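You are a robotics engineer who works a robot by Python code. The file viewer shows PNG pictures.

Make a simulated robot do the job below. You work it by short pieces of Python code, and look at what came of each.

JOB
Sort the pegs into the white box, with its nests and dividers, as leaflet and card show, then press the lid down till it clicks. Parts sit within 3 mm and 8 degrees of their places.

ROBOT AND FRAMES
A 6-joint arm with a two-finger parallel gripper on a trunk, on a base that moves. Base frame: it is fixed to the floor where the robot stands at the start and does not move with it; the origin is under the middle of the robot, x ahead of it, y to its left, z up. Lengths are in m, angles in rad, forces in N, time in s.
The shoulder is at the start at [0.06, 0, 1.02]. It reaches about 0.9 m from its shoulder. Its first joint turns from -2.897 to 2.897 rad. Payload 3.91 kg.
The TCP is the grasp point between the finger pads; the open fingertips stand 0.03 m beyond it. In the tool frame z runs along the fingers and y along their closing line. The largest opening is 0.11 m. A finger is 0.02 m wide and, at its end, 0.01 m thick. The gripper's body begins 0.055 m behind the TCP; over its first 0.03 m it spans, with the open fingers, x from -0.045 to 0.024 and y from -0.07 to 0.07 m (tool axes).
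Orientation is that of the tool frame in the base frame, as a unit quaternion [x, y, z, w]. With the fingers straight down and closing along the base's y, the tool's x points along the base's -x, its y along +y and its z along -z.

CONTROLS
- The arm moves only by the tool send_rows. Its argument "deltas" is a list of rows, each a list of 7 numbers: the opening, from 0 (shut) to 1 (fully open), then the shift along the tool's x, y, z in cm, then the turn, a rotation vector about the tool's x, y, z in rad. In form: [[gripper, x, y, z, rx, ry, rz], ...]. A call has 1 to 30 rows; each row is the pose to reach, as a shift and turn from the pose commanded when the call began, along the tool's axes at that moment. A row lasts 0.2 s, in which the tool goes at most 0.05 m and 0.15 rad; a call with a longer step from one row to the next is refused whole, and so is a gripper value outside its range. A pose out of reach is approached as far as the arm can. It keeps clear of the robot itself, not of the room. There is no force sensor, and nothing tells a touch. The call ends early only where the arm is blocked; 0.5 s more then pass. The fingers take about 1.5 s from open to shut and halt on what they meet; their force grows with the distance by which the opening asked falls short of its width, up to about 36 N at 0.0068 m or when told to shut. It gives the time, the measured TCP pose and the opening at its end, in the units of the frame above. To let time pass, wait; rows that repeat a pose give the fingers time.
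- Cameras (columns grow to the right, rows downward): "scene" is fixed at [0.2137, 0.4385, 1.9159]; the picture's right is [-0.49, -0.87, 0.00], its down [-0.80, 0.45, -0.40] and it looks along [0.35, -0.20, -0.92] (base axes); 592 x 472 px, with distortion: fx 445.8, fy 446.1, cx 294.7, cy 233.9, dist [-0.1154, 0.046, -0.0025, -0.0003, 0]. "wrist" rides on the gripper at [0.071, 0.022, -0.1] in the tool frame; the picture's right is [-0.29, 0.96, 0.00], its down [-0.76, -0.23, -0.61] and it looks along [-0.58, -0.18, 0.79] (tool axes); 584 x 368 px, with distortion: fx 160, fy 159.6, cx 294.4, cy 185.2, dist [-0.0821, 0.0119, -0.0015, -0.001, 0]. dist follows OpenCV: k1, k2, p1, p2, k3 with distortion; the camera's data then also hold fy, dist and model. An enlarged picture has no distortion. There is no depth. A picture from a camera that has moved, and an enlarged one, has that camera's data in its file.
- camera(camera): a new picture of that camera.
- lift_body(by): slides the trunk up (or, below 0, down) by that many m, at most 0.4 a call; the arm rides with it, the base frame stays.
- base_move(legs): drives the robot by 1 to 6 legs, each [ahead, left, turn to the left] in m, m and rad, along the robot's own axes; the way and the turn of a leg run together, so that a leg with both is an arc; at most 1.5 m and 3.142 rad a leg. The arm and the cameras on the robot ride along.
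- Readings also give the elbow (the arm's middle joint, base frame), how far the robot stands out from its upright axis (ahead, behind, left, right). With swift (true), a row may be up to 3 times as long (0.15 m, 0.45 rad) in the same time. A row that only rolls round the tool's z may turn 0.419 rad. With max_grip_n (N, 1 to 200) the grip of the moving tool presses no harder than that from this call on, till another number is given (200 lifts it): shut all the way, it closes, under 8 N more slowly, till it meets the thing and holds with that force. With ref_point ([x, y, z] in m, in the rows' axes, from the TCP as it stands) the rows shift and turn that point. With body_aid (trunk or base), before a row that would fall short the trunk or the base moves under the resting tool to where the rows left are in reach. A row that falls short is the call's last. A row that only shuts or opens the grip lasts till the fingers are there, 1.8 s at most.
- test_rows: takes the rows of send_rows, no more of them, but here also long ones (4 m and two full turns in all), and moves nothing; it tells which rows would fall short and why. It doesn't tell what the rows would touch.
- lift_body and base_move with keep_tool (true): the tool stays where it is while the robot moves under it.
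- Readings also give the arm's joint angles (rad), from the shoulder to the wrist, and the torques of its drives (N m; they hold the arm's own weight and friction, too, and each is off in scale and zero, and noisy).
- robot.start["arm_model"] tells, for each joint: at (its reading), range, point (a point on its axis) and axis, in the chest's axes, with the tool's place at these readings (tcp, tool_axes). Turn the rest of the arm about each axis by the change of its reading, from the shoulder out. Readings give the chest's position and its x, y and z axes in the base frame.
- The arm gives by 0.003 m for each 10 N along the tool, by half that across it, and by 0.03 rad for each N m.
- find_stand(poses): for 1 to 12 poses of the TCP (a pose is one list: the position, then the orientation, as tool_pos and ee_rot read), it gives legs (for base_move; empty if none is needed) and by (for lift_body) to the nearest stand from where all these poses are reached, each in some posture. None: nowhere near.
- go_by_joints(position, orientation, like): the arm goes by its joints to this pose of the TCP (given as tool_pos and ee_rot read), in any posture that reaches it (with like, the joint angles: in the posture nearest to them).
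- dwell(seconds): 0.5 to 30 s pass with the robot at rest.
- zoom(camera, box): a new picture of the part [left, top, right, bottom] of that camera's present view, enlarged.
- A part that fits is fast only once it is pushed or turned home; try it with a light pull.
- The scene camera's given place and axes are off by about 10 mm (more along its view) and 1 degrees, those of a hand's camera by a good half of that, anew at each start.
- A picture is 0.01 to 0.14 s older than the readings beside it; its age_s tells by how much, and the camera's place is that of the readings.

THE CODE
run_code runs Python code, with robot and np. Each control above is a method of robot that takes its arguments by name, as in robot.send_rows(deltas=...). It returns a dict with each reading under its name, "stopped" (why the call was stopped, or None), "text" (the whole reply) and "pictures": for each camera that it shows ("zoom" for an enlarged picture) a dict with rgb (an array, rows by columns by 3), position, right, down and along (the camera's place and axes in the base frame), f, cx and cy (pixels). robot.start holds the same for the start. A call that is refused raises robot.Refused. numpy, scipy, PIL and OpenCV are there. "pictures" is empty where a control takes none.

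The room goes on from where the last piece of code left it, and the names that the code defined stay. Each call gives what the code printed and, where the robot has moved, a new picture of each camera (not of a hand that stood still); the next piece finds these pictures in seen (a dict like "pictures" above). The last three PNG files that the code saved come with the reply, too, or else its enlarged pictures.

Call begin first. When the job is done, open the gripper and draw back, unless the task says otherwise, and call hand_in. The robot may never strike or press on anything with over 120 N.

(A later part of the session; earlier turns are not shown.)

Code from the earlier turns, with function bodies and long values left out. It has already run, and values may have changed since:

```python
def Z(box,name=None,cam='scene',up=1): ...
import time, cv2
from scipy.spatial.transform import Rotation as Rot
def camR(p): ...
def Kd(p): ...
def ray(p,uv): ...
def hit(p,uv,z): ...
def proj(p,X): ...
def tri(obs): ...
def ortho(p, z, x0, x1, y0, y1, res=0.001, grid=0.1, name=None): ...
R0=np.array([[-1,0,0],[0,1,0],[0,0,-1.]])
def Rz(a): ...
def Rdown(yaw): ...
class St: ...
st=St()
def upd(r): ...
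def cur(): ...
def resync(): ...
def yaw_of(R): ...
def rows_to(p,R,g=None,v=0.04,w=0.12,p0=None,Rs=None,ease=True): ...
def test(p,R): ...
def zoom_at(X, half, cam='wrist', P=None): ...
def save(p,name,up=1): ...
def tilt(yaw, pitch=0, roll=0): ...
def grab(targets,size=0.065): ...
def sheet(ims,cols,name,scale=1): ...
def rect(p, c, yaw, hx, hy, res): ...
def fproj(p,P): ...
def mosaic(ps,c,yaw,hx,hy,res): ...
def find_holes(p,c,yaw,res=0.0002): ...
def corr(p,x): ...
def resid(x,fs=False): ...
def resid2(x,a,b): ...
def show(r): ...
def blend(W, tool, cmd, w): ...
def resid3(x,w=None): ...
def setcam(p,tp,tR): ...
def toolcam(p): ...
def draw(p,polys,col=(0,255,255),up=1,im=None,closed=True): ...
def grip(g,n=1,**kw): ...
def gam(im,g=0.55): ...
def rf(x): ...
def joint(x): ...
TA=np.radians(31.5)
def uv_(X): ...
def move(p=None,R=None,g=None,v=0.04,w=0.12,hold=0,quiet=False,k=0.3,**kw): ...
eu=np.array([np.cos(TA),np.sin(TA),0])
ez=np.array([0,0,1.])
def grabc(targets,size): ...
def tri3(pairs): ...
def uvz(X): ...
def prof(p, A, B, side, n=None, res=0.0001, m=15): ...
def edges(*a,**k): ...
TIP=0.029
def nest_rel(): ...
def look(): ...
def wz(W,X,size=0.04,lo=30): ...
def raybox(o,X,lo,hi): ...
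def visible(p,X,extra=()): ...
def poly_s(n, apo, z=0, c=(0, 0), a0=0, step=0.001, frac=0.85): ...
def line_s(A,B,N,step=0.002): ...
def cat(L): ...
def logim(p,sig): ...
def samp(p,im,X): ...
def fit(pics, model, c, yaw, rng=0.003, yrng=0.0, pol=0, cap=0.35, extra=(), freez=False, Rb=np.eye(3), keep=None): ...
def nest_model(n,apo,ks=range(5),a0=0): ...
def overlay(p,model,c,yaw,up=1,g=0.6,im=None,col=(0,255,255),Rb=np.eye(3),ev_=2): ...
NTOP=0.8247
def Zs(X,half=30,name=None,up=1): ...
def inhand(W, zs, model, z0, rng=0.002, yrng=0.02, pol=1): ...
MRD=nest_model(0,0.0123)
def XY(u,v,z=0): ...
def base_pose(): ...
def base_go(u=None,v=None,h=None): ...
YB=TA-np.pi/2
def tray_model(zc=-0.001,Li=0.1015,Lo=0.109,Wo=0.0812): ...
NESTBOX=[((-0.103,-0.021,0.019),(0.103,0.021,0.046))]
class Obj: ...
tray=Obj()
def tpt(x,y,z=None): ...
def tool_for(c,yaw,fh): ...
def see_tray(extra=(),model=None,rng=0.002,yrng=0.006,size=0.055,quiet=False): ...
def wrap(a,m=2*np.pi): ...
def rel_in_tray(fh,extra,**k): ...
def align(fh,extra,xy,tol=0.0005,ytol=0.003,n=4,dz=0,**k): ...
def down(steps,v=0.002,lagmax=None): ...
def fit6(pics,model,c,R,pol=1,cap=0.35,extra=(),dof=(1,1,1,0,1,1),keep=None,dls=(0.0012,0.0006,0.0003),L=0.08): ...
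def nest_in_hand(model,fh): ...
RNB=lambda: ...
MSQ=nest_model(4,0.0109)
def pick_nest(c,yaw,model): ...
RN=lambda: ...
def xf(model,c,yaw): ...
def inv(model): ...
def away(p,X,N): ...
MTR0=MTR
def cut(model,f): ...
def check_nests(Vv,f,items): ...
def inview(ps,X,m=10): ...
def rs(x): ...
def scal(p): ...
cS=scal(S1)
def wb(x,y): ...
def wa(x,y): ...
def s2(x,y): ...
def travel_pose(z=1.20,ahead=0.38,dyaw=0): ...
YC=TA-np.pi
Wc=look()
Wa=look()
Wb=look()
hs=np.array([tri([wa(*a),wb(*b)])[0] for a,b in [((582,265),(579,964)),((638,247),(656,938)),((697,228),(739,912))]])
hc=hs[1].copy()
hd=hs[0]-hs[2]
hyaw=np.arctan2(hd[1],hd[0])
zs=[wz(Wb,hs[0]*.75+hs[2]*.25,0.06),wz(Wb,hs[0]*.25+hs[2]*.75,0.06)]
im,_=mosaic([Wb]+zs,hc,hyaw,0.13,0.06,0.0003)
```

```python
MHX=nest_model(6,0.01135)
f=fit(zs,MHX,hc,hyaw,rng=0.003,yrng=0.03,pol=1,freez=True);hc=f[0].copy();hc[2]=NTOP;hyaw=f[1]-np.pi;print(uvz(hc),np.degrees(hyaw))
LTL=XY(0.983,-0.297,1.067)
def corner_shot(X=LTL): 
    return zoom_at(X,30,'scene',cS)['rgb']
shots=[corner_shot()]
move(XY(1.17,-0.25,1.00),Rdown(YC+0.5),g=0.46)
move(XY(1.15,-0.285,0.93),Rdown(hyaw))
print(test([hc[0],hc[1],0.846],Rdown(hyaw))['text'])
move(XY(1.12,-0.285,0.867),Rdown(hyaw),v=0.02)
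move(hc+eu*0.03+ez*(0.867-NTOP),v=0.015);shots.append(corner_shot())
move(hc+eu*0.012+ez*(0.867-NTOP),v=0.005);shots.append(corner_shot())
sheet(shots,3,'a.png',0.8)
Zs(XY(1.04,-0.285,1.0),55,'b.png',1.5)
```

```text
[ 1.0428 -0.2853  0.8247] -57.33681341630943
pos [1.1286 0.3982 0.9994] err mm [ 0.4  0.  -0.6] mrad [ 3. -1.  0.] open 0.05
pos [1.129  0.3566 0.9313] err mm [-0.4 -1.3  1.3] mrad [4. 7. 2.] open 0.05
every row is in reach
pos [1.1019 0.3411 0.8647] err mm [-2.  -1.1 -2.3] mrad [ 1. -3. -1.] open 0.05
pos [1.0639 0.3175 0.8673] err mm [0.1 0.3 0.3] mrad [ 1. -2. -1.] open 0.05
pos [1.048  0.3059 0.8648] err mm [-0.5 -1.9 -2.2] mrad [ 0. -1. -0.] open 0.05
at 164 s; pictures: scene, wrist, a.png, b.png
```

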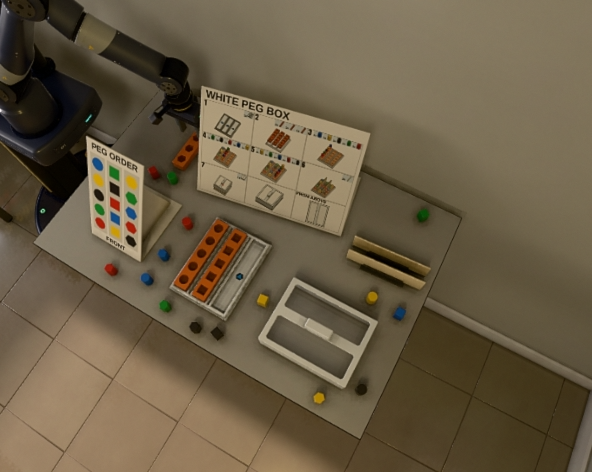

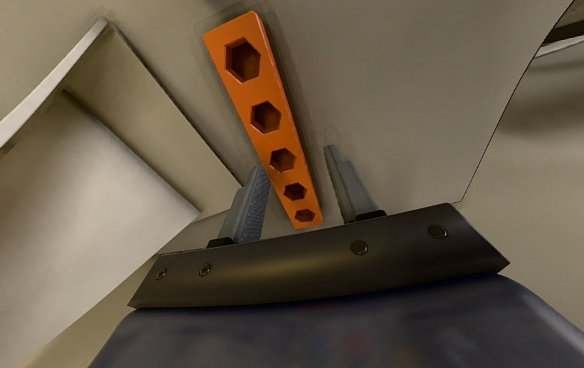

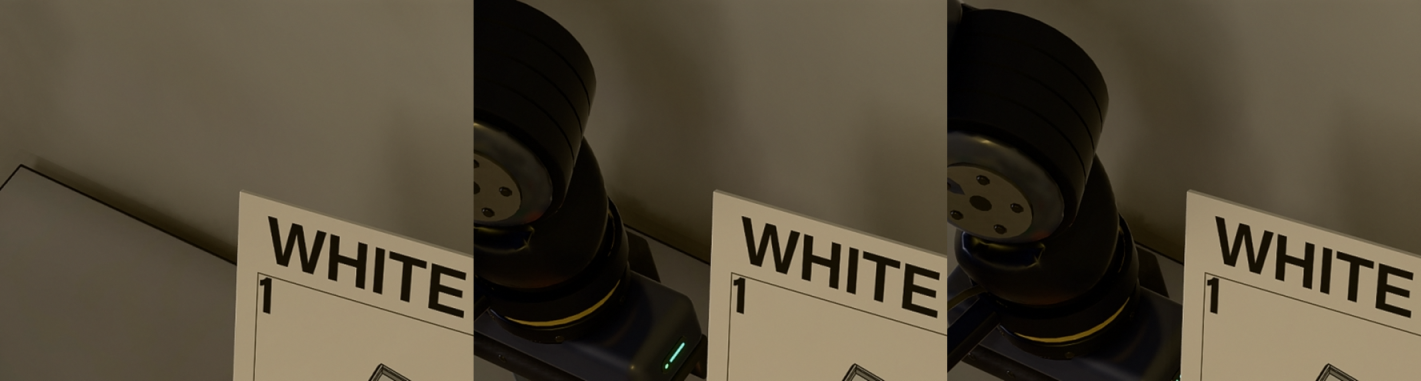

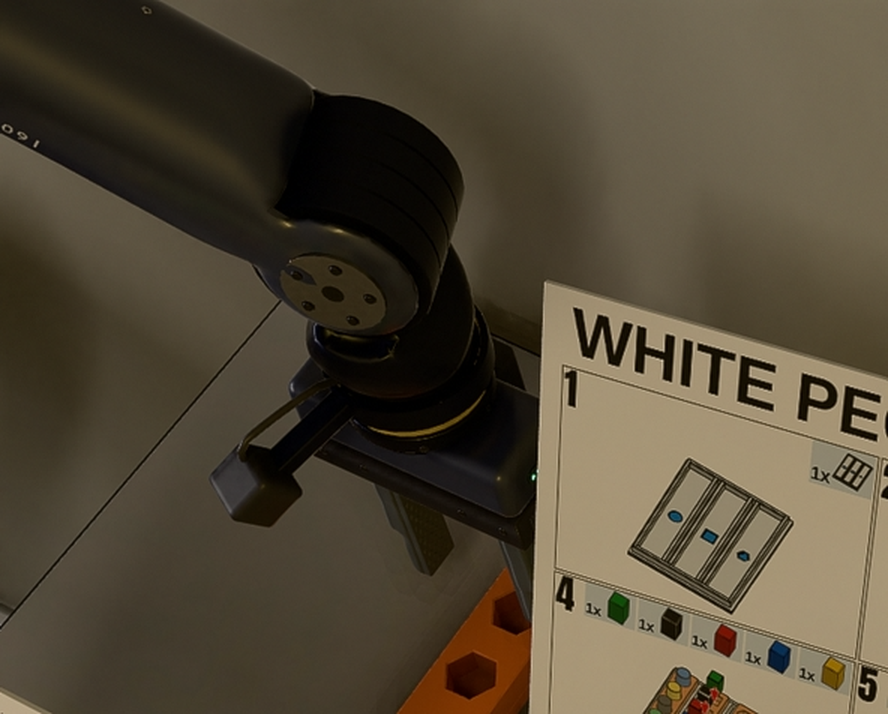

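```python
def pick_nest2(c,yaw,model):
    d=np.array([np.cos(yaw),np.sin(yaw),0])
    move([c[0],c[1],NTOP+TIP+0.007],Rdown(yaw),g=0.46,v=0.005,hold=1)
    W=look();z=wz(W,c-d*0.03,0.06)
    f=fit([z],model,[c[0],c[1],NTOP],yaw,rng=0.003,yrng=0.02,pol=1,freez=True);print(f)
    assert f[2]>0.6,'nest not where expected'
    move([f[0][0],f[0][1],f[0][2]+TIP-0.0075],Rdown(f[1]),v=0.008,hold=1,k=0)
    r=grip(0.0,2,max_grip_n=200);print('opening',r['opening'])
    move(st.cp+ez*0.008,v=0.008,k=0,quiet=True)
    c,R,s,qs=nest_in_hand(model,(np.array([0,0,-0.0215]),0.0))
    return (c,yaw_of(R@R0),s)
fh=pick_nest2(hc,hyaw,MHX);shots=[corner_shot()]
move(st.cp+eu*0.03+ez*0.005,v=0.01,k=0,quiet=True)
move(st.cp+eu*0.06+ez*0.03,v=0.02,k=0,quiet=True)
move(XY(1.17,-0.27,1.0),v=0.025)
move(XY(1.19,-0.25,1.20),v=0.03)
shots.append(corner_shot());sheet(shots,2,'a.png',0.7)
c,R,s_,qs=nest_in_hand(MHX,fh)
```

```text
pos [1.0385 0.3036 0.8605] err mm [ 0.3  2.  -0.2] mrad [ 1. -3. -1.] open 0.05
(array([1.0373, 0.3017, 0.824 ]), np.float64(-1.0005184206246014), np.float64(0.9394762193834459), 259)
pos [1.0379 0.3006 0.846 ] err mm [ 0.6 -1.1  0.5] mrad [ 1. -3. -1.] open 0.05
opening 0.037
in hand [  0.6  -0.1 -21.6] rot deg [ 0.   -0.09  0.03] 0.94
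pos [1.1386 0.3817 1.0011] err mm [-0.1  0.6  1.1] mrad [-1. -2. -1.] open 0.037
pos [1.1471 0.4081 1.1982] err mm [ 1.8 -0.5 -1.8] mrad [-1. -1. -1.] open 0.037
in hand [  0.6  -0.1 -21.6] rot deg [ 0.   -0.1   0.05] 0.95
at 172 s; pictures: scene, wrist, a.png
```

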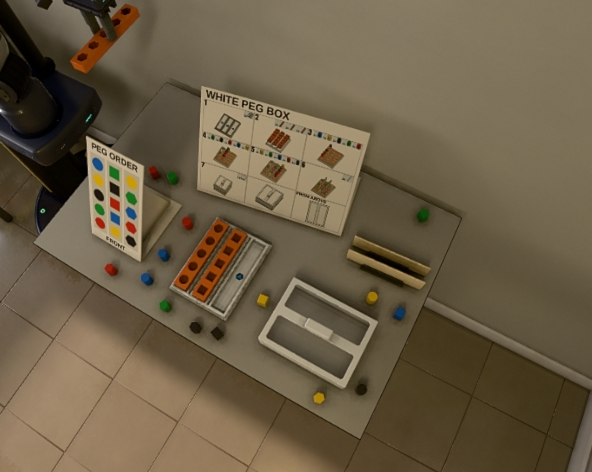

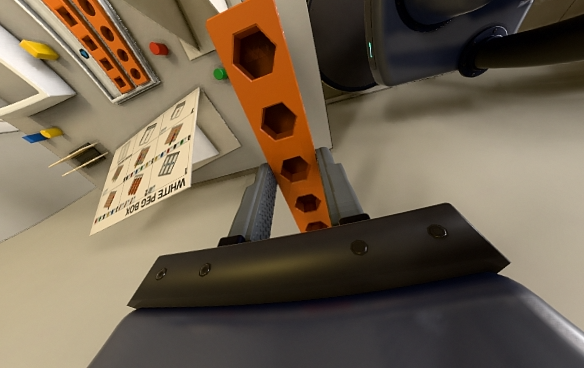

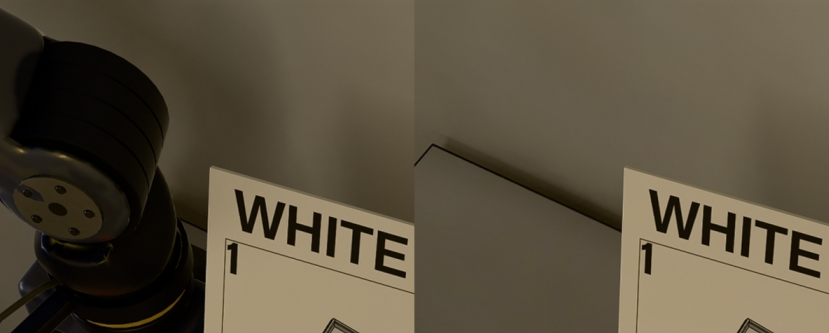

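```python
def C_to_B(u=0.72,v=0.52):
    travel_pose()
    base_go(1.63,-0.04);base_go(1.63,0.61,YB);base_go(u,0.61);base_go(u,v,YB)
def B_to_C():
    travel_pose();b=base_pose();u=uv_(b[:2])[0]
    base_go(u,0.61);base_go(1.63,0.61,YC);base_go(1.63,0.20,YC);base_go(1.60,-0.06,YC);base_go(1.57,-0.11,YC)
C_to_B()
MTR=cat([cut(MTR0,lambda P:(P[:,0]>-0.022)&(np.abs(P[:,1])<0.105)&(np.abs(P[:,0]-0.028)>0.004)),inv(xf(MRD,[0.0558,-0.0007,0.0107],np.pi/2-0.0035)),inv(xf(MSQ,[-0.0001,-0.0004,0.0108],np.pi/2-0.001))])
c,R,s_,qs=nest_in_hand(MHX,fh);fh=(c,yaw_of(R@R0),s_)
p,R=tool_for(tpt(-0.056,0,0.95),tray.yaw-np.pi/2,fh);move(p,R,v=0.03)
p,R=tool_for(tpt(-0.056,0,0.89),tray.yaw-np.pi/2,fh);move(p,R,v=0.02,hold=1)
rel,dy,tl,f,V=rel_in_tray(fh,NESTBOX,rng=0.004,yrng=0.012)
sheet([overlay(z,MTR,f[0],f[1],ev_=1) for z in V['zs']],2,'a.png',0.8)
```

```text
base uv [ 1.6261 -0.0396] heading -148.5 stopped None t 177.0
base uv [1.6323 0.6077] heading -58.4 stopped None t 184.3
base uv [0.7279 0.6158] heading -58.7 stopped None t 188.9
base uv [0.7184 0.5223] heading -58.1 stopped None t 190.3
in hand [  0.6  -0.1 -21.6] rot deg [ 0.   -0.1   0.04] 0.95
pos [0.6029 0.3847 0.9723] err mm [0.2 1.4 0.7] mrad [-2. -3.  4.] open 0.037
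pos [0.6043 0.3834 0.9098] err mm [ 1.6  0.1 -1.8] mrad [ 3.  1. -0.] open 0.037
tray [0.7703 0.0109 0.8228] 31.29 0.88 1142
   held thing in tray axes mm [-55.1  -0.8  66. ] yaw -0.04 tilt mrad [ 3.  1. -0.]
at 194 s; pictures: scene, wrist, a.png
```

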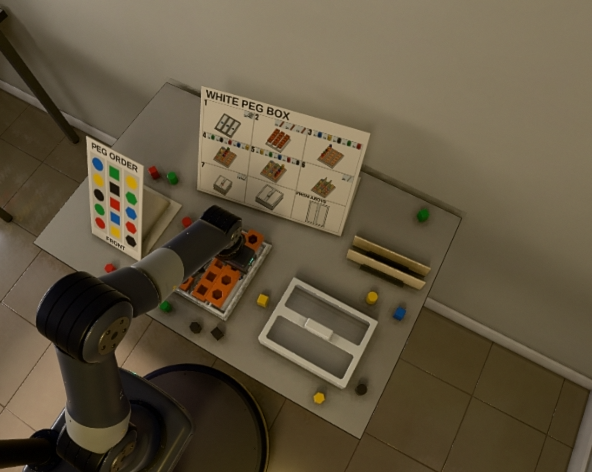

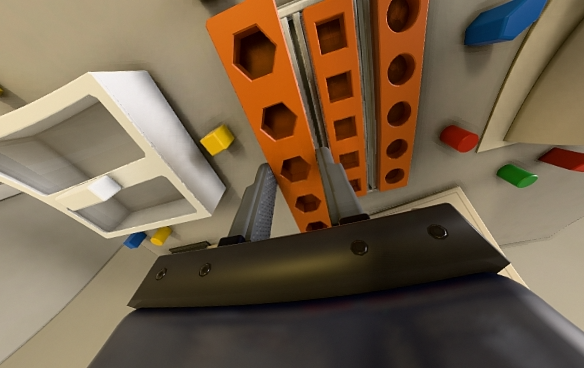

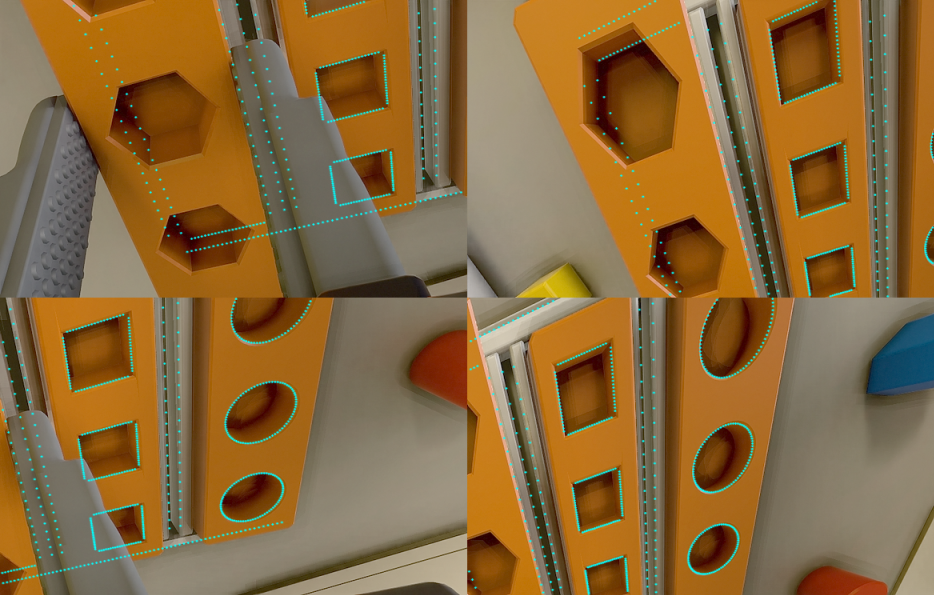

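```python
p,R=tool_for(tpt(-0.056,-0.0007,0.849),tray.yaw-np.pi/2,fh)
move(p,R,v=0.015,hold=1)
rel,dy,f,V=align(fh,NESTBOX,(-0.056,-0.0007))
ok=down([0.003,0.006,0.009,0.012,0.014],lagmax=0.0028)
c,R,s_,qs=nest_in_hand(MHX,fh)
rel_in_tray(fh,NESTBOX)
b=Zs(tpt(-0.056,0.10),20);c_=Zs(tpt(-0.056,-0.10),20)
sheet([b['rgb'],c_['rgb']],2,'a.png',0.8)
```

```text
pos [0.604  0.3821 0.871 ] err mm [ 1.  -0.6  0.4] mrad [ 3.  1. -0.] open 0.037
tray [0.7706 0.01   0.823 ] 31.27 0.87 1156
   held thing in tray axes mm [-55.9  -1.1  26.2] yaw -0.05 tilt mrad [ 4.  1. -0.]
  cmd 3.0 went 3.7 side [0.4 1. ] z 0.8673 tq -17.17 -4.96 -0.14 op 0.037
  cmd 6.0 went 5.9 side [-0.6  0.1] z 0.8651 tq -17.06 -4.42 -0.11 op 0.037
  cmd 9.0 went 9.0 side [-0.8 -0.1] z 0.8620 tq -16.96 -4.51 -0.19 op 0.037
  cmd 12.0 went 14.5 side [-0.9  1.4] z 0.8565 tq -18.05 -4.33 -0.01 op 0.037
  cmd 14.0 went 14.5 side [-0.7  1.2] z 0.8565 tq -18.01 -4.41 -0.14 op 0.037
in hand [  0.6  -0.1 -21.6] rot deg [ 0.   -0.09  0.06] 0.92
tray [0.7696 0.011  0.8232] 31.23 0.83 1108
   held thing in tray axes mm [-55.7  -0.1  12.6] yaw 0.02 tilt mrad [ 4.  2. -0.]
at 198 s; pictures: scene, wrist, a.png
```

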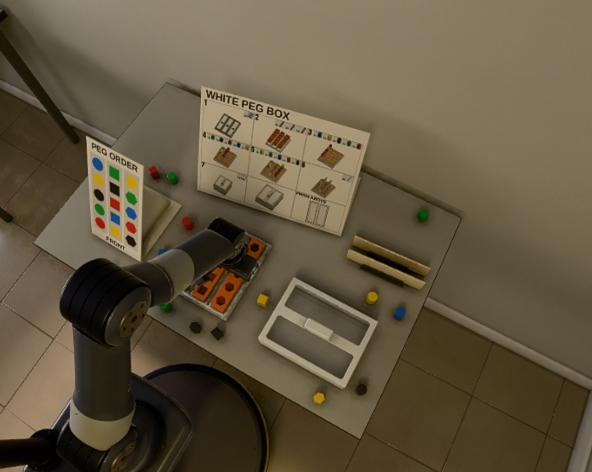

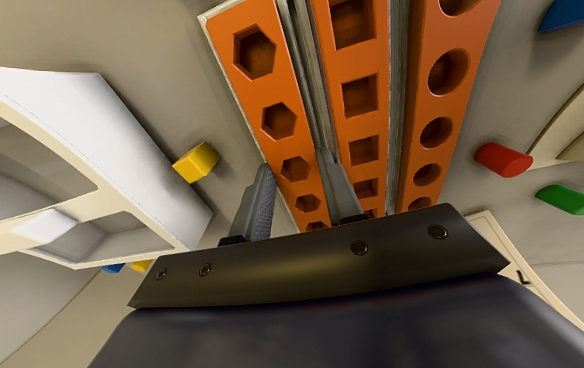

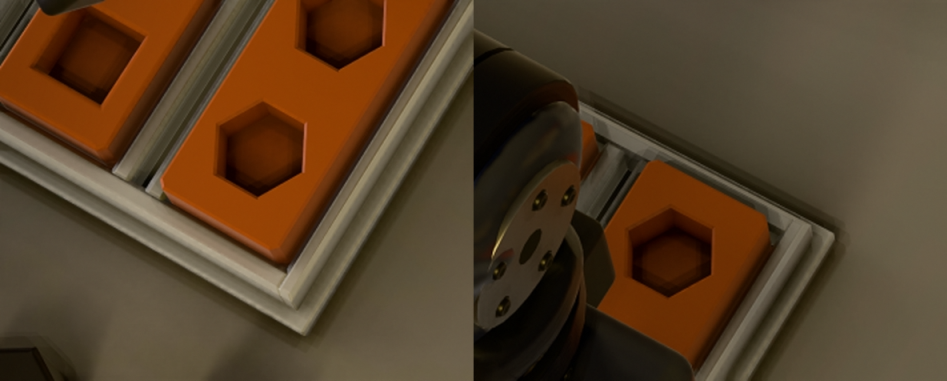

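```python
down([0.003,0.0055])
rel_in_tray(fh,NESTBOX)
move(st.cp+ez*0.0025,k=0,v=0.002,hold=1,quiet=True)
grip(0.40,2)
move(st.cp+ez*0.03,v=0.01,k=0,quiet=True)
move(tpt(-0.01,0.0,0.94),Rdown(tray.yaw-np.pi/2),g=1.0,hold=1)
f,V=see_tray();check_nests(V,f,[('round',MRD,0.056),('square',MSQ,0),('hex',MHX,-0.056)])
PEG={('hex','yellow'):(0.392,0.180),('round','black'):(0.317,0.116),('square','black'):(0.680,0.168),('hex','black'):(0.735,0.182),('hex','green'):(0.832,0.176),('round','blue'):(0.916,0.142),('hex','blue'):(0.917,0.066),('hex','red'):(1.016,0.168),('round','red'):(0.914,-0.042),('square','yellow'):(0.625,0.042),('square','blue'):(0.315,-0.094),('round','yellow'):(0.392,-0.096),('square','green'):(0.369,-0.370),('round','green'):(1.034,-0.138),('square','red'):(1.092,-0.126)}
pc=XY(0.916,0.142,0.835)
move(XY(0.83,0.10,0.93),Rdown(YB),g=0.45,hold=1);Wa=look();za=wz(Wa,pc-ez*0.01,0.03)
move(XY(0.89,0.15,0.91),Rdown(YB+0.2),hold=1);Wb=look();zb=wz(Wb,pc-ez*0.01,0.03)
sheet([gam(za['rgb'],.7),gam(zb['rgb'],.7)],2,'a.png',1.1)
```

```text
cmd 3.0 went 1.8 side [ 0.9 -0.2] z 0.8547 tq -16.53 -4.0 -0.07 op 0.037
  cmd 5.5 went 1.8 side [ 0.9 -0.2] z 0.8547 tq -13.09 -2.93 0.09 op 0.037
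tray [0.7702 0.011  0.8227] 31.42 0.83 1114
   held thing in tray axes mm [-55.7  -0.7  10.3] yaw -0.01 tilt mrad [-0. -4.  0.]
pos [0.6406 0.4046 0.9414] err mm [-1.7 -2.1  1.4] mrad [ 0.  4. -1.] open 0.0977
tray [0.7696 0.0102 0.8227] 31.25 0.85 1501
round [55.9 -0.7 10.6] [ 0.    0.09 -0.26] 0.95
square [-0.1 -0.4 10.9] [-0.   -0.07 -0.04] 0.93
hex [-55.9  -0.7  10.3] [ 0.    0.09 -0.04] 0.94
pos [0.6549 0.5219 0.9306] err mm [-0.5  3.   0.6] mrad [-2.  5.  2.] open 0.0498
pos [0.6789 0.5937 0.9115] err mm [-1.6  0.8  1.5] mrad [ 3. -3.  2.] open 0.0498
at 206 s; pictures: scene, wrist, a.png
```

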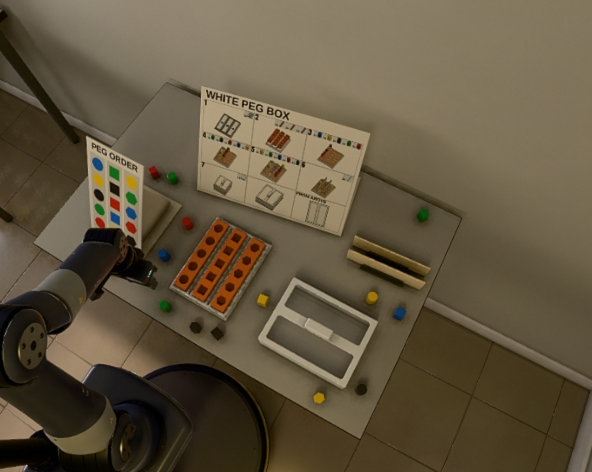

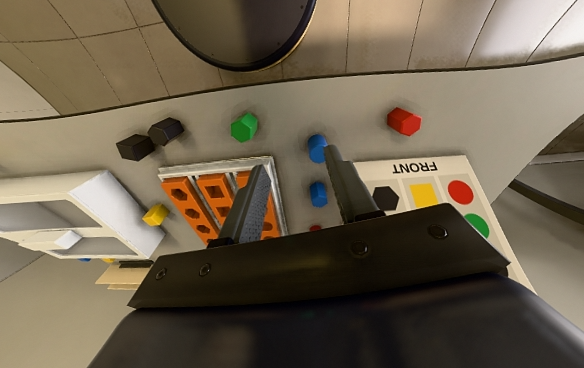

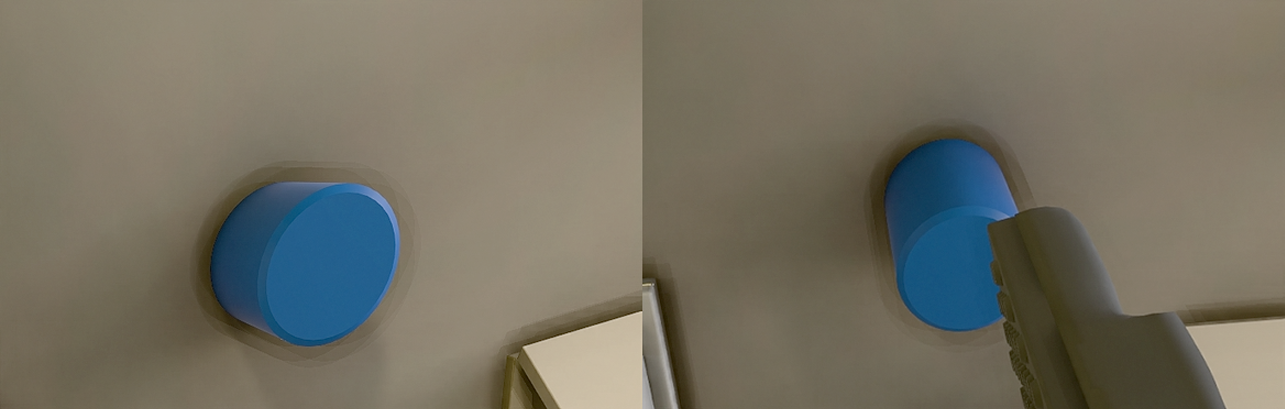

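```python
NSIDE={'round':0,'square':4,'hex':6}
def peg_model(n,apo,H,ch=0.001,step=0.0008):
    # origin at the top centre
    return cat([poly_s(n,apo,-ch,step=step,frac=0.8),poly_s(n,apo,-H+ch,step=step,frac=0.8)])
def sil(p,X,N):
    d=X-p['position'];s=(d*N).sum(1)/np.linalg.norm(d,axis=1);h=len(X)//2
    return np.r_[s[:h]>0.01,s[h:]<-0.01]
f=fit([za],peg_model(0,0.012,0.034),pc,0,rng=0.008,keep=sil,cap=0.6);print(f)
res=[]
for apo in (0.0113,0.0116,0.0119,0.0122):
    for H in (0.030,0.032,0.034,0.036,0.038):
        g=fit([za,zb],peg_model(0,apo,H),f[0],0,rng=0.001,keep=sil,cap=0.6,freez=True);res.append((round(g[2],3),apo,H,g[0]))
for r_ in sorted(res,key=lambda r:-r[0])[:6]: print(r_)
_,apo,H,c=max(res,key=lambda r:r[0])
sheet([overlay(z,peg_model(0,apo,H),c,0) for z in (za,zb)],2,'a.png',1.1)
```

```text
(array([0.7112, 0.5935, 0.835 ]), np.float64(0.0), np.float64(0.8265045829441237), 92)
(np.float64(0.666), 0.0122, 0.032, array([0.7111, 0.5935, 0.8337]))
(np.float64(0.661), 0.0116, 0.036, array([0.7117, 0.5932, 0.8336]))
(np.float64(0.658), 0.0119, 0.034, array([0.711 , 0.5936, 0.8346]))
(np.float64(0.647), 0.0122, 0.034, array([0.7115, 0.5935, 0.8338]))
(np.float64(0.646), 0.0119, 0.036, array([0.7117, 0.5935, 0.8341]))
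(np.float64(0.644), 0.0113, 0.038, array([0.7117, 0.5932, 0.8345]))
at 206 s; pictures: a.png
```

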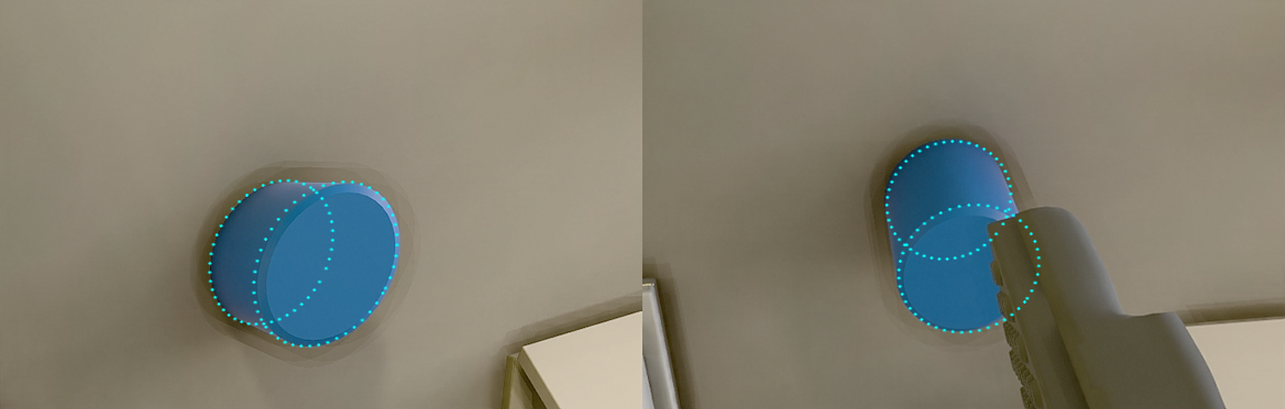

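```python
PH=0.034;PTOP=0.8358;APO={'round':0.012,'square':0.0106,'hex':0.011};NT=0.0106 # nest top above rim
def quad(A,B,C,D,s=0.006):
    A,B,C,D=map(np.array,(A,B,C,D));n=int(np.linalg.norm(B-A)/s)+2;m=int(np.linalg.norm(D-A)/s)+2
    a=np.linspace(0,1,n)[:,None,None];b=np.linspace(0,1,m)[None,:,None]
    return ((A*(1-a)+B*a)*(1-b)+(D*(1-a)+C*a)*b).reshape(-1,3)
OBS={'card':np.r_[quad(XY(.964,.105,.81),XY(1.138,.105,.81),XY(1.138,-.048,1.068),XY(.964,-.048,1.068)),quad(XY(.995,-.082,.805),XY(1.105,-.082,.805),XY(1.105,.01,.975),XY(.995,.01,.975))],
 'leaflet':quad(XY(.538,-.216,.81),XY(.957,-.145,.81),XY(.983,-.297,1.068),XY(.561,-.367,1.068)),
 'wall':quad(XY(0.1,-.45,.8),XY(1.4,-.45,.8),XY(1.4,-.45,1.3),XY(0.1,-.45,1.3),0.015),
 'lid':np.r_[quad(XY(.352,-.04,.862),XY(.583,-.04,.862),XY(.583,.135,.862),XY(.352,.135,.862),0.004),quad(XY(.43,.03,.885),XY(.505,.03,.885),XY(.505,.062,.885),XY(.43,.062,.885))],
 'dividers':np.r_[quad(XY(.295,-.185,.862),XY(.50,-.172,.862),XY(.50,-.168,.862),XY(.295,-.181,.862),.004),quad(XY(.295,-.226,.862),XY(.50,-.213,.862),XY(.50,-.209,.862),XY(.295,-.222,.862),.004)]}
placed={}
def boxd(P,lo,hi): return np.linalg.norm(np.maximum(np.maximum(np.array(lo)-P,P-np.array(hi)),0),axis=1)
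def clearance(p,R,op,skip=None):
    O=dict(OBS)
    for k,(u,v) in PEG.items():
        if k!=skip and k not in placed: O[k]=poly_s(0,0.014,step=0.003)[0]+XY(u,v,PTOP)
    out=[];h=op/2
    for k,P in O.items():
        Q=(P-p)@R;A=Q.copy();A[:,1]=np.abs(A[:,1])
        d=np.minimum.reduce([boxd(A,(-.0105,h,0),(.0105,h+.012,.03)),boxd(A,(-.011,h,-.055),(.011,h+.019,.008)),boxd(Q,(-.045,-.066,-.122),(.027,.066,-.055)),boxd(Q,(.045,-.005,-.125),(.097,.05,-.078)),
            np.maximum(np.hypot(np.maximum(np.hypot(Q[:,0],Q[:,1])-.043,0),np.maximum(np.abs(Q[:,2]+.15)-.03,0)),0),np.maximum(np.linalg.norm(Q-[0,0,-.205],axis=1)-.06,0)])
        out.append((round(float(d.min())*1000),k))
    return sorted(out,key=lambda t:t[0])[0]
def path_clear(poses,op,skip=None):
    res=[]
    for (p0,Ra),(p1,Rb_) in zip(poses[:-1],poses[1:]):
        n=int(max(np.linalg.norm(np.array(p1)-p0)/0.012,np.linalg.norm(Rot.from_matrix(Ra.T@Rb_).as_rotvec())/0.1))+1;rv=Rot.from_matrix(Ra.T@Rb_).as_rotvec()
        for i in range(n+1): res.append(clearance(np.array(p0)+(np.array(p1)-p0)*i/n,Ra@Rot.from_rotvec(rv*i/n).as_matrix(),op,skip))
    return sorted(res,key=lambda t:t[0])[0]
def smove(p,R=None,minc=8,skip=None,**k):
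    R=st.cR if R is None else R
    c=path_clear([(st.cp,st.cR),(np.array(p,float),R)],max(st.r['opening'],k.get('g',0) * 0.11 if k.get('g') else 0),skip)
    if c[0]<minc: raise RuntimeError('too close: %s'%(c,))
    k.setdefault('quiet',True)
    return move(p,R,**k)
def PM(shape): return peg_model(NSIDE[shape],APO[shape],PH,ch=0.0013)
def colour_at(z,X):
    u,v,_=fproj(z,X);return z['rgb'][int(v[0])-4:int(v[0])+5,int(u[0])-4:int(u[0])+5].reshape(-1,3).mean(0).round()
def see_peg(key,c,yaw,rng,yrng,size=0.032):
    W=look();z=wz(W,c-ez*0.015,size)
    f=fit([z],PM(key[0]),c,yaw,rng=rng,yrng=0 if key[0]=='round' else yrng,keep=sil,cap=0.5)
    print('  peg',key,'uv',uv_(f[0]),'yaw',np.degrees(f[1]-TA).round(1),'score',round(f[2],2),f[3],'rgb',colour_at(z,f[0]))
    return f,z
GD=0.0115
def grasp_pose(c,tyaw,pitch,lift=0):
    R=tilt(tyaw,pitch);return c-ez*(GD-lift)-R[:,2]*TIP+(ez*0.0105*abs(np.sin(pitch))*0),R
def peg_in_hand(key,pitch,c0=None,pyaw=0):
    W=look();Rt=tilt(0,pitch);c0=Rt[:,2]*TIP+ez*GD if c0 is None else c0
    z=wz(W,W['tp']+W['tR']@Rt.T@(c0-ez*0.017),0.028);q=setcam(z,np.zeros(3),Rt)
    f=fit([q],PM(key[0]),c0,pyaw,rng=0.002,yrng=0 if key[0]=='round' else 0.03,keep=sil,cap=0.5,freez=True)
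    print('  in hand',((f[0]-Rt[:,2]*TIP-ez*GD)*1000).round(1),'yaw',np.degrees(f[1]-pyaw).round(1),round(f[2],2),f[3],'opening',W['op'])
    return f,q
def pick_peg(key,c,pyaw,tyaw,pitch=0,op=0.042,high=0.06):
    # pyaw: direction of a flat's normal; the fingers close along tyaw+90deg
    sym={'round':2*np.pi,'square':np.pi/2,'hex':np.pi/3}[key[0]]
    p,R=grasp_pose(c,tyaw,pitch,high);smove(p,R,g=op/0.11,skip=key,hold=1,v=0.03)
    f,z=see_peg(key,c,pyaw,0.006,0.12);assert f[2]>0.6,'peg not found'
    def ty(f): return tyaw if key[0]=='round' else tyaw+wrap(f[1]-(tyaw+np.pi/2),sym)
    p,R=grasp_pose(f[0],ty(f),pitch,GD+0.006+0.011*abs(np.sin(pitch)));smove(p,R,skip=key,hold=1,v=0.015,minc=4)
    f,z=see_peg(key,f[0],f[1],0.003,0.05);assert f[2]>0.6,'peg moved'
    p,R=grasp_pose(f[0],ty(f),pitch);smove(p,R,skip=key,hold=1,v=0.008,minc=3,k=0)
    f2,z=see_peg(key,f[0],f[1],0.002,0.03);assert f2[2]>0.5,'peg moved'
    e=f2[0]-f[0]+(p-z['tp']);e[2]=0
    if np.linalg.norm(e)>0.0008: move(st.cp+e*0.9,k=0,hold=1,quiet=True);print('  nudged',(e*1000).round(1))
    r=grip(0.0,2,max_grip_n=25)
    assert abs(r['opening']-2*APO[key[0]])<0.003,r['opening']
    move(st.cp+ez*0.012,v=0.006,k=0,quiet=True)
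    fh,q=peg_in_hand(key,pitch,pyaw=np.pi/2)
    return dict(key=key,c=fh[0],yaw=fh[1],pitch=pitch,img=overlay(q,PM(key[0]),fh[0],fh[1]))
key=('round','blue')
H=pick_peg(key,np.r_[f[0][:2],PTOP],0,YB)
save(H['img'],'a.png',1.5)
```

```text
peg ('round', 'blue') uv [0.9164 0.135 ] yaw -31.5 score 0.87 92 rgb [  5.  57. 101.]
  peg ('round', 'blue') uv [0.917  0.1348] yaw -31.5 score 0.88 93 rgb [ 4. 41. 76.]
  peg ('round', 'blue') uv [0.9164 0.1356] yaw -31.5 score 0.88 92 rgb [ 3. 36. 67.]
  nudged [-2.4  0.7  0. ]
  in hand [ 0.9 -0.  -1.4] yaw 0.0 0.85 68 opening 0.0227
at 211 s; pictures: scene, wrist, a.png
```

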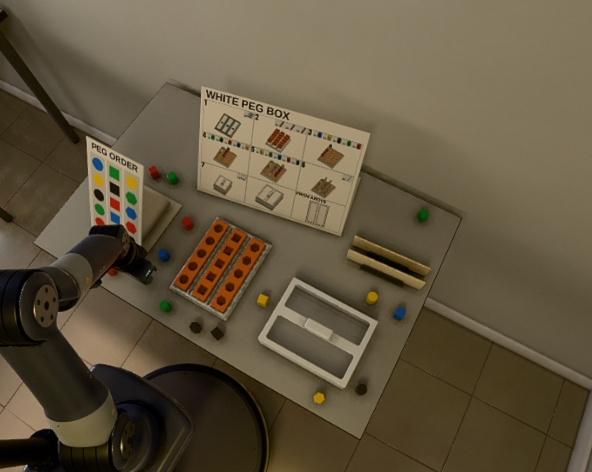

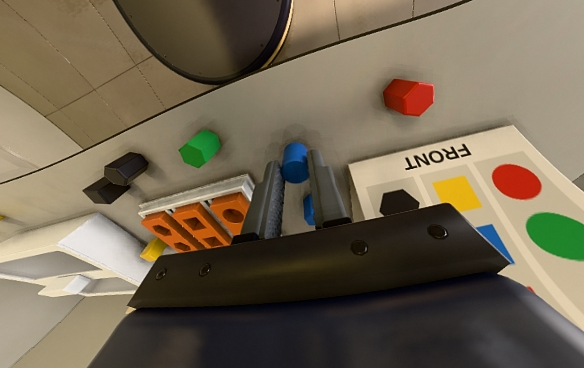

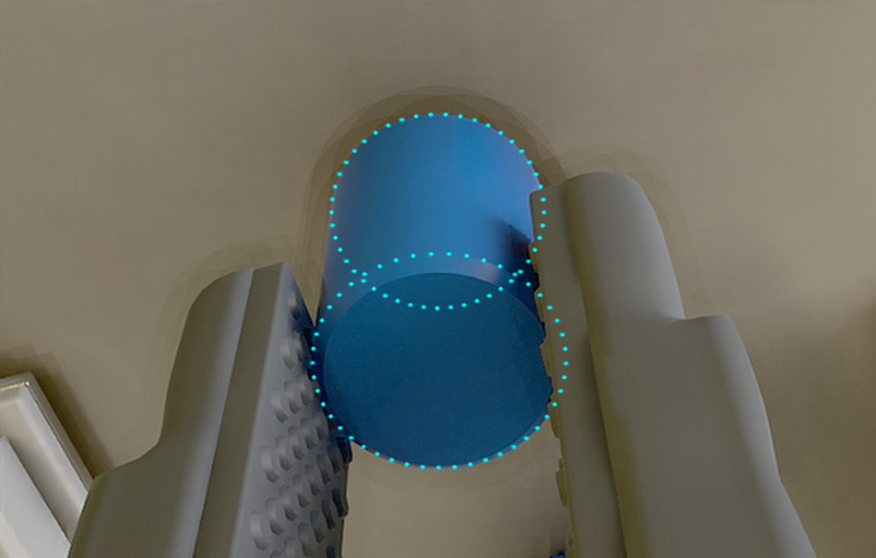

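```python
ORDER={'round':['blue','yellow','black','green','red'],'square':['green','black','red','blue','yellow'],'hex':['yellow','green','blue','red','black']}
NESTP={'round':(0.0559,-0.0007,-0.004),'square':(-0.0001,-0.0004,-0.0007),'hex':(-0.0559,-0.0007,-0.0007)}
HAPO={'round':0.0123,'square':0.0109,'hex':0.01135}
def hole_xy(key):
    x,y,a=NESTP[key[0]];k=ORDER[key[0]].index(key[1])-2   # -2 = back (towards the wall)
    return np.array([x-np.sin(a)*k*0.04,y+k*0.04])
WOCC=[]
if '_visible' not in globals(): _visible=visible
def visible(p,X,extra=()):
    ok=_visible(p,X,[e for e in extra if e!='W'])
    if 'W' in extra:
        Rt=Rz(tray.yaw);o=(p['position']-tray.c)@Rt;Q=(X-tray.c)@Rt
        for lo,hi in WOCC: ok&=~raybox(o,Q,lo,hi)
    return ok
PROT=0.016
def rebuild():
    global MTR,WOCC
    L=[cut(MTR0,lambda P:(np.abs(P[:,1])<0.105)&(np.abs(P[:,0])<0.08)&(np.abs(np.abs(P[:,0])-0.028)>0.004))];WOCC=[]
    for sh,cols in ORDER.items():
        x,y,a=NESTP[sh];WOCC.append(((x-.019,y-.101,-.01),(x+.019,y+.101,NT-0.004)))
        for col in cols:
            xy=hole_xy((sh,col))
            if (sh,col) in placed: WOCC.append(((xy[0]-.013,xy[1]-.013,0),(xy[0]+.013,xy[1]+.013,NT+PROT)))
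            else: L.append(inv(poly_s(NSIDE[sh],HAPO[sh],NT-0.001,xy,np.pi/2+a)))
    MTR=cat(L)
rebuild()
def held_box(H):
    Rt=tilt(0,H['pitch']);C=np.array([[a*.013,b*.013,z] for a in(-1,1) for b in(-1,1) for z in (0,-PH)])+H['c'];Q=C@Rt
    return (tuple(Q.min(0)),tuple(Q.max(0)))
def peg_rel(H,rng=0.002,quiet=False):
    xy=hole_xy(H['key']);W=look()
    zs=[wz(W,tpt(xy[0]*0.8,xy[1]+0.025,tray.c[2]+NT),0.05),wz(W,tpt(0,np.clip(xy[1]*0.5+0.04,0,0.08)),0.10)]
    f=fit(zs,MTR,tray.c,tray.yaw,rng=rng,yrng=0.006,pol=-1,keep=away,extra=[held_box(H),'W'],freez=True)
    Rt=tilt(0,H['pitch']);Rw=W['tR']@Rt.T
    bot=W['tp']+Rw@(H['c']-ez*PH);rel=(bot-f[0])@Rz(f[1])-[xy[0],xy[1],NT]
    sym={'round':0,'square':np.pi/2,'hex':np.pi/3}[H['key'][0]]
    ya=np.arctan2(Rw[1,0],Rw[0,0]);dy=wrap(ya+H['yaw']-(f[1]+np.pi/2+NESTP[H['key'][0]][2]),sym) if sym else 0
    tl=Rot.from_matrix(Rw@Rz(ya).T).as_rotvec()
    if not quiet: print('  peg foot to hole mm',(rel*1000).round(1),'yaw',np.degrees(dy).round(1),'tilt',(tl[:2]*1000).round(0),'| tray',uvz(f[0]),np.degrees(f[1]).round(2),round(f[2],2),f[3])
    return rel,dy,tl,f,zs
def hover_pose(H,tyaw,h):
    xy=hole_xy(H['key']);sh=H['key'][0];sym={'round':0,'square':np.pi/2,'hex':np.pi/3}[sh]
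    if sym: tyaw=tyaw-wrap(tyaw+H['yaw']-(tray.yaw+np.pi/2+NESTP[sh][2]),sym)
    return tpt(xy[0],xy[1],tray.c[2]+NT+h+PH)-Rz(tyaw)@H['c'],tilt(tyaw,H['pitch'])
def to_hover(H,tyaw,zc=0.94):
    p,R=hover_pose(H,tyaw,0.03)
    if st.cp[2]<zc: smove([st.cp[0],st.cp[1],zc],skip=H['key'],v=0.025,minc=3)
    smove([p[0],p[1],zc],R,skip=H['key'],v=0.035)
    smove(p,R,skip=H['key'],v=0.02,hold=1)
    rel,dy,tl,f,zs=peg_rel(H,0.003);assert f[2]>0.55
    if np.linalg.norm(f[0][:2]-tray.c[:2])>0.0018: print('  tray estimate moved');tray.c[:2]=f[0][:2];tray.yaw=f[1]
    move(st.cp-Rz(tray.yaw)@(rel*[.7,.7,1])+ez*0.004,k=0,v=0.012,hold=1,quiet=True)
    for i in range(5):
        rel,dy,tl,f,zs=peg_rel(H);assert f[2]>0.55
        if np.abs(rel[:2]).max()<0.0006 and abs(dy)<0.012 and np.abs(tl).max()<0.012: break
        if i<4: move(st.cp-Rz(tray.yaw)@(rel*[.85,.85,0]),Rot.from_rotvec(-tl*0.5*(np.abs(tl).max()>0.008)-ez*dy*0.8*(abs(dy)>0.008)).as_matrix()@st.cR,k=0,hold=1,quiet=True)
    return rel,f,zs
H['c']=H['c']+np.array([-0.00045,0,0.0009])
rel,f,zs=to_hover(H,YB)
sheet([overlay(z,MTR,f[0],f[1]) for z in zs],2,'a.png')
```

```text
peg foot to hole mm [ 1.   0.4 29.4] yaw 0.0 tilt [ 2. -5.] | tray [0.7699 0.0103 0.8229] 31.34 0.87 1435
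  peg foot to hole mm [-0.8 -0.3  3.9] yaw 0.0 tilt [ 2. -3.] | tray [0.7697 0.0102 0.8221] 31.24 0.85 1309
  peg foot to hole mm [-0.6 -0.4  4.1] yaw 0.0 tilt [ 2. -3.] | tray [0.7696 0.0102 0.822 ] 31.24 0.85 1298
  peg foot to hole mm [0.5 0.1 4.3] yaw 0.0 tilt [ 2. -3.] | tray [0.7698 0.0105 0.8214] 31.28 0.85 1307
at 217 s; pictures: scene, wrist, a.png
```

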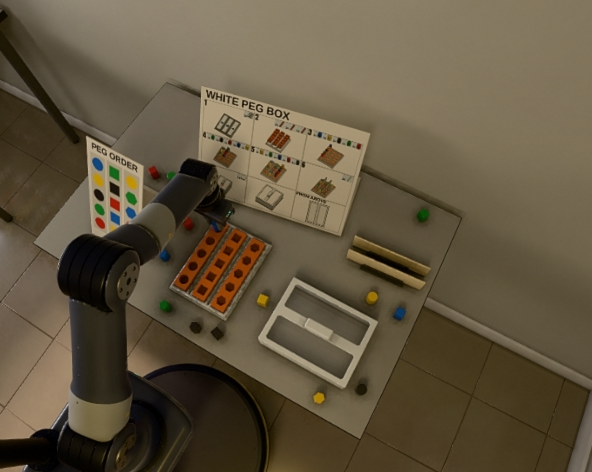

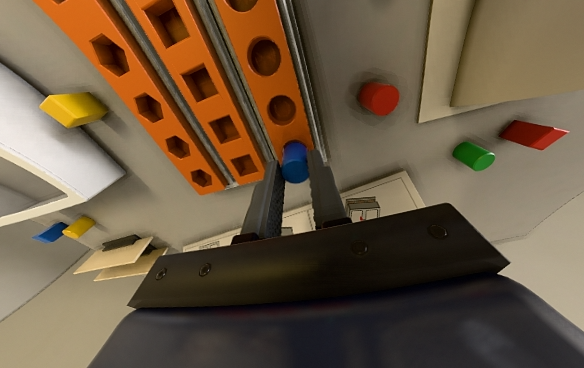

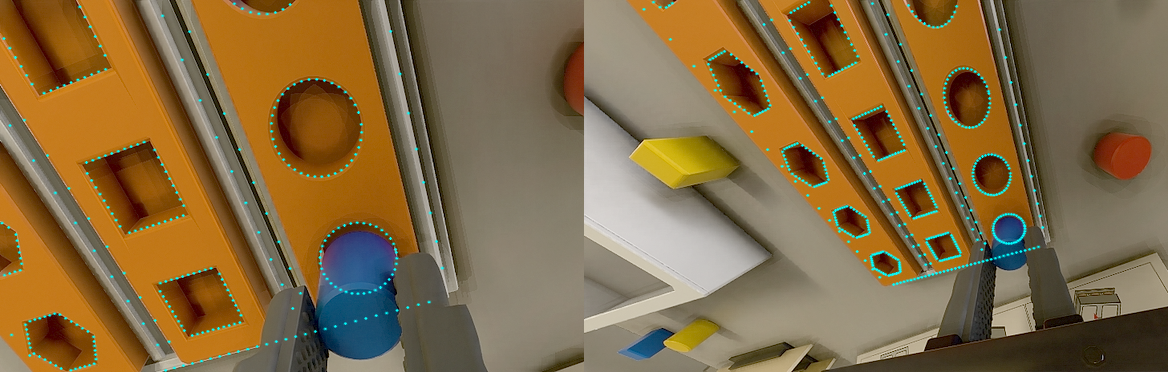

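```python
down([0.003,0.006,0.009,0.013,0.017,0.020,0.022,0.024,0.026],lagmax=0.0025,v=0.003)
rel,dy,tl,f,zs=peg_rel(H)
fh2,q=peg_in_hand(H['key'],0,pyaw=np.pi/2)
sheet([gam(zs[0]['rgb'],.7),Zs(tpt(0.056,-0.08,0.84),18)['rgb']],2,'a.png')
```

```text
cmd 3.0 went 1.4 side [0.6 0.6] z 0.8872 tq -20.19 -5.58 -0.2 op 0.0227
  cmd 6.0 went 3.5 side [0.5 0.6] z 0.8851 tq -20.44 -5.23 -0.24 op 0.0227
lag
  peg foot to hole mm [ 0.8 -0.2 -1.1] yaw 0.0 tilt [ 2. -2.] | tray [0.7701 0.0114 0.8228] 31.3 0.85 1267
  in hand [ 1.  -0.1 -1.8] yaw 0.0 0.9 67 opening 0.0227
at 218 s; pictures: scene, wrist, a.png
```

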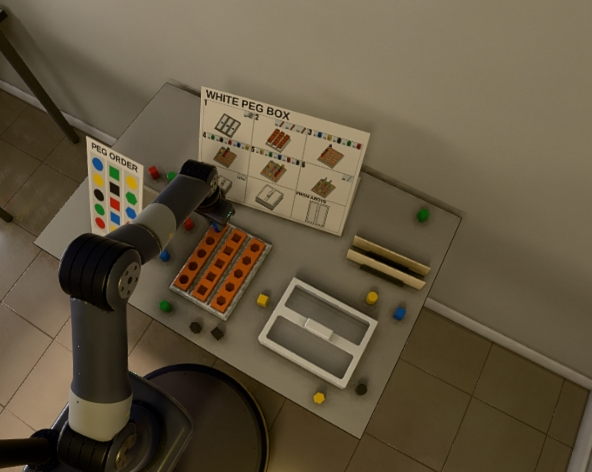

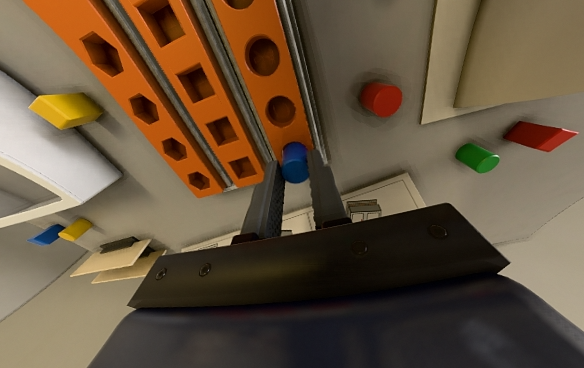

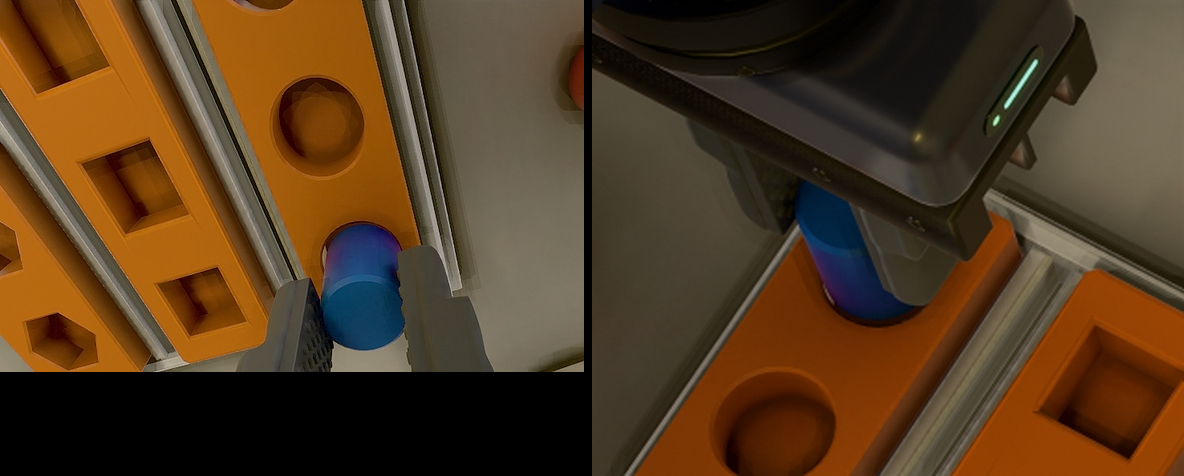

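```python
def reach():
    sh=np.array(st.r['chest position'])+np.array(st.r['chest axes'])[:,0]*0.06 if False else np.r_[base_pose()[:2],0]+Rz(base_pose()[2])@[0.06,0,0]
    return np.linalg.norm((cur()[0]-sh)[:2])
def tq2(n=3):
    return np.mean([st.r['joint torques'][1]]+[upd(robot.dwell(seconds=0.5))['joint torques'][1] for i in range(n-1)])
def push(steps,fmax,t0=None,v=0.003,quiet=False):
    z0=st.cp[2];m0=cur()[0].copy();t0=tq2() if t0 is None else t0;log=[];F=0
    for s in steps:
        r=move([st.cp[0],st.cp[1],z0-s],k=0,v=v,hold=1,quiet=True);m=cur()[0]
        F=(r['joint torques'][1]-t0)/reach();log.append('%.0f:%.1f/%.0fN'%(s*1000,(m0[2]-m[2])*1000,F))
        if F>fmax: break
    if not quiet: print('  cmd:went/force',' '.join(log))
    return F,t0
F,t0=push([0.003,0.006,0.010,0.013,0.015,0.017,0.019,0.021],8)
rel,dy,tl,f,zs=peg_rel(H)
fh2,q=peg_in_hand(H['key'],0,pyaw=np.pi/2)
sheet([gam(zs[0]['rgb'],.7),Zs(tpt(0.056,-0.08,0.84),18)['rgb']],2,'a.png')
```

```text
cmd:went/force 3:4.2/-2N 6:7.6/-1N 10:11.6/0N 13:13.4/2N 15:13.6/7N 17:13.6/10N
  peg foot to hole mm [  0.3  -0.3 -13.9] yaw 0.0 tilt [ 0. -2.] | tray [0.7704 0.0099 0.8229] 31.29 0.83 1252
  in hand [  9.9  -2.8 -13.8] yaw 0.0 0.82 64 opening 0.0227
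at 223 s; pictures: scene, wrist, a.png
```

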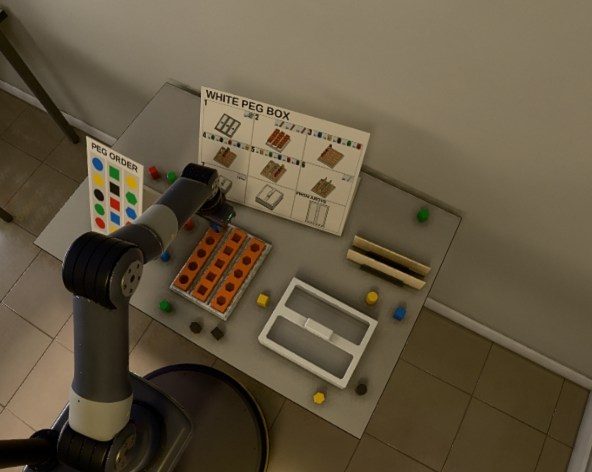

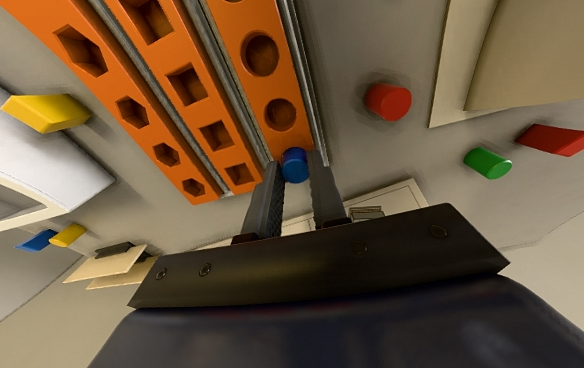

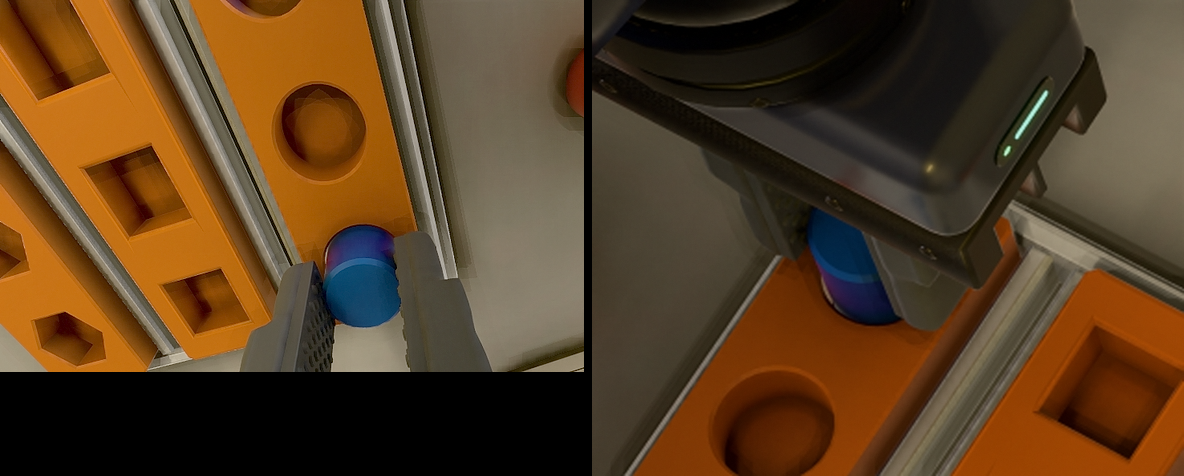

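```python
W=look();ims=[]
for key2 in [('square','red'),('round','black')]:
    xy=hole_xy(key2);X=f[0]+Rz(f[1])@[xy[0],xy[1],NT]
    z=wz(W,X-ez*0.008,0.022);im=cv2.resize(gam(z['rgb'],.55),None,fx=1.3,fy=1.3,interpolation=cv2.INTER_CUBIC)
    for d,col in ((0.001,(255,255,255)),(0.014,(0,255,255)),(0.018,(0,255,0))):
        overlay(z,poly_s(NSIDE[key2[0]],HAPO[key2[0]],-d,frac=1),X,f[1],up=1.3,im=im,col=col)
    ims.append(im)
sheet(ims,2,'a.png')
```

```text
at 223 s; pictures: a.png
```

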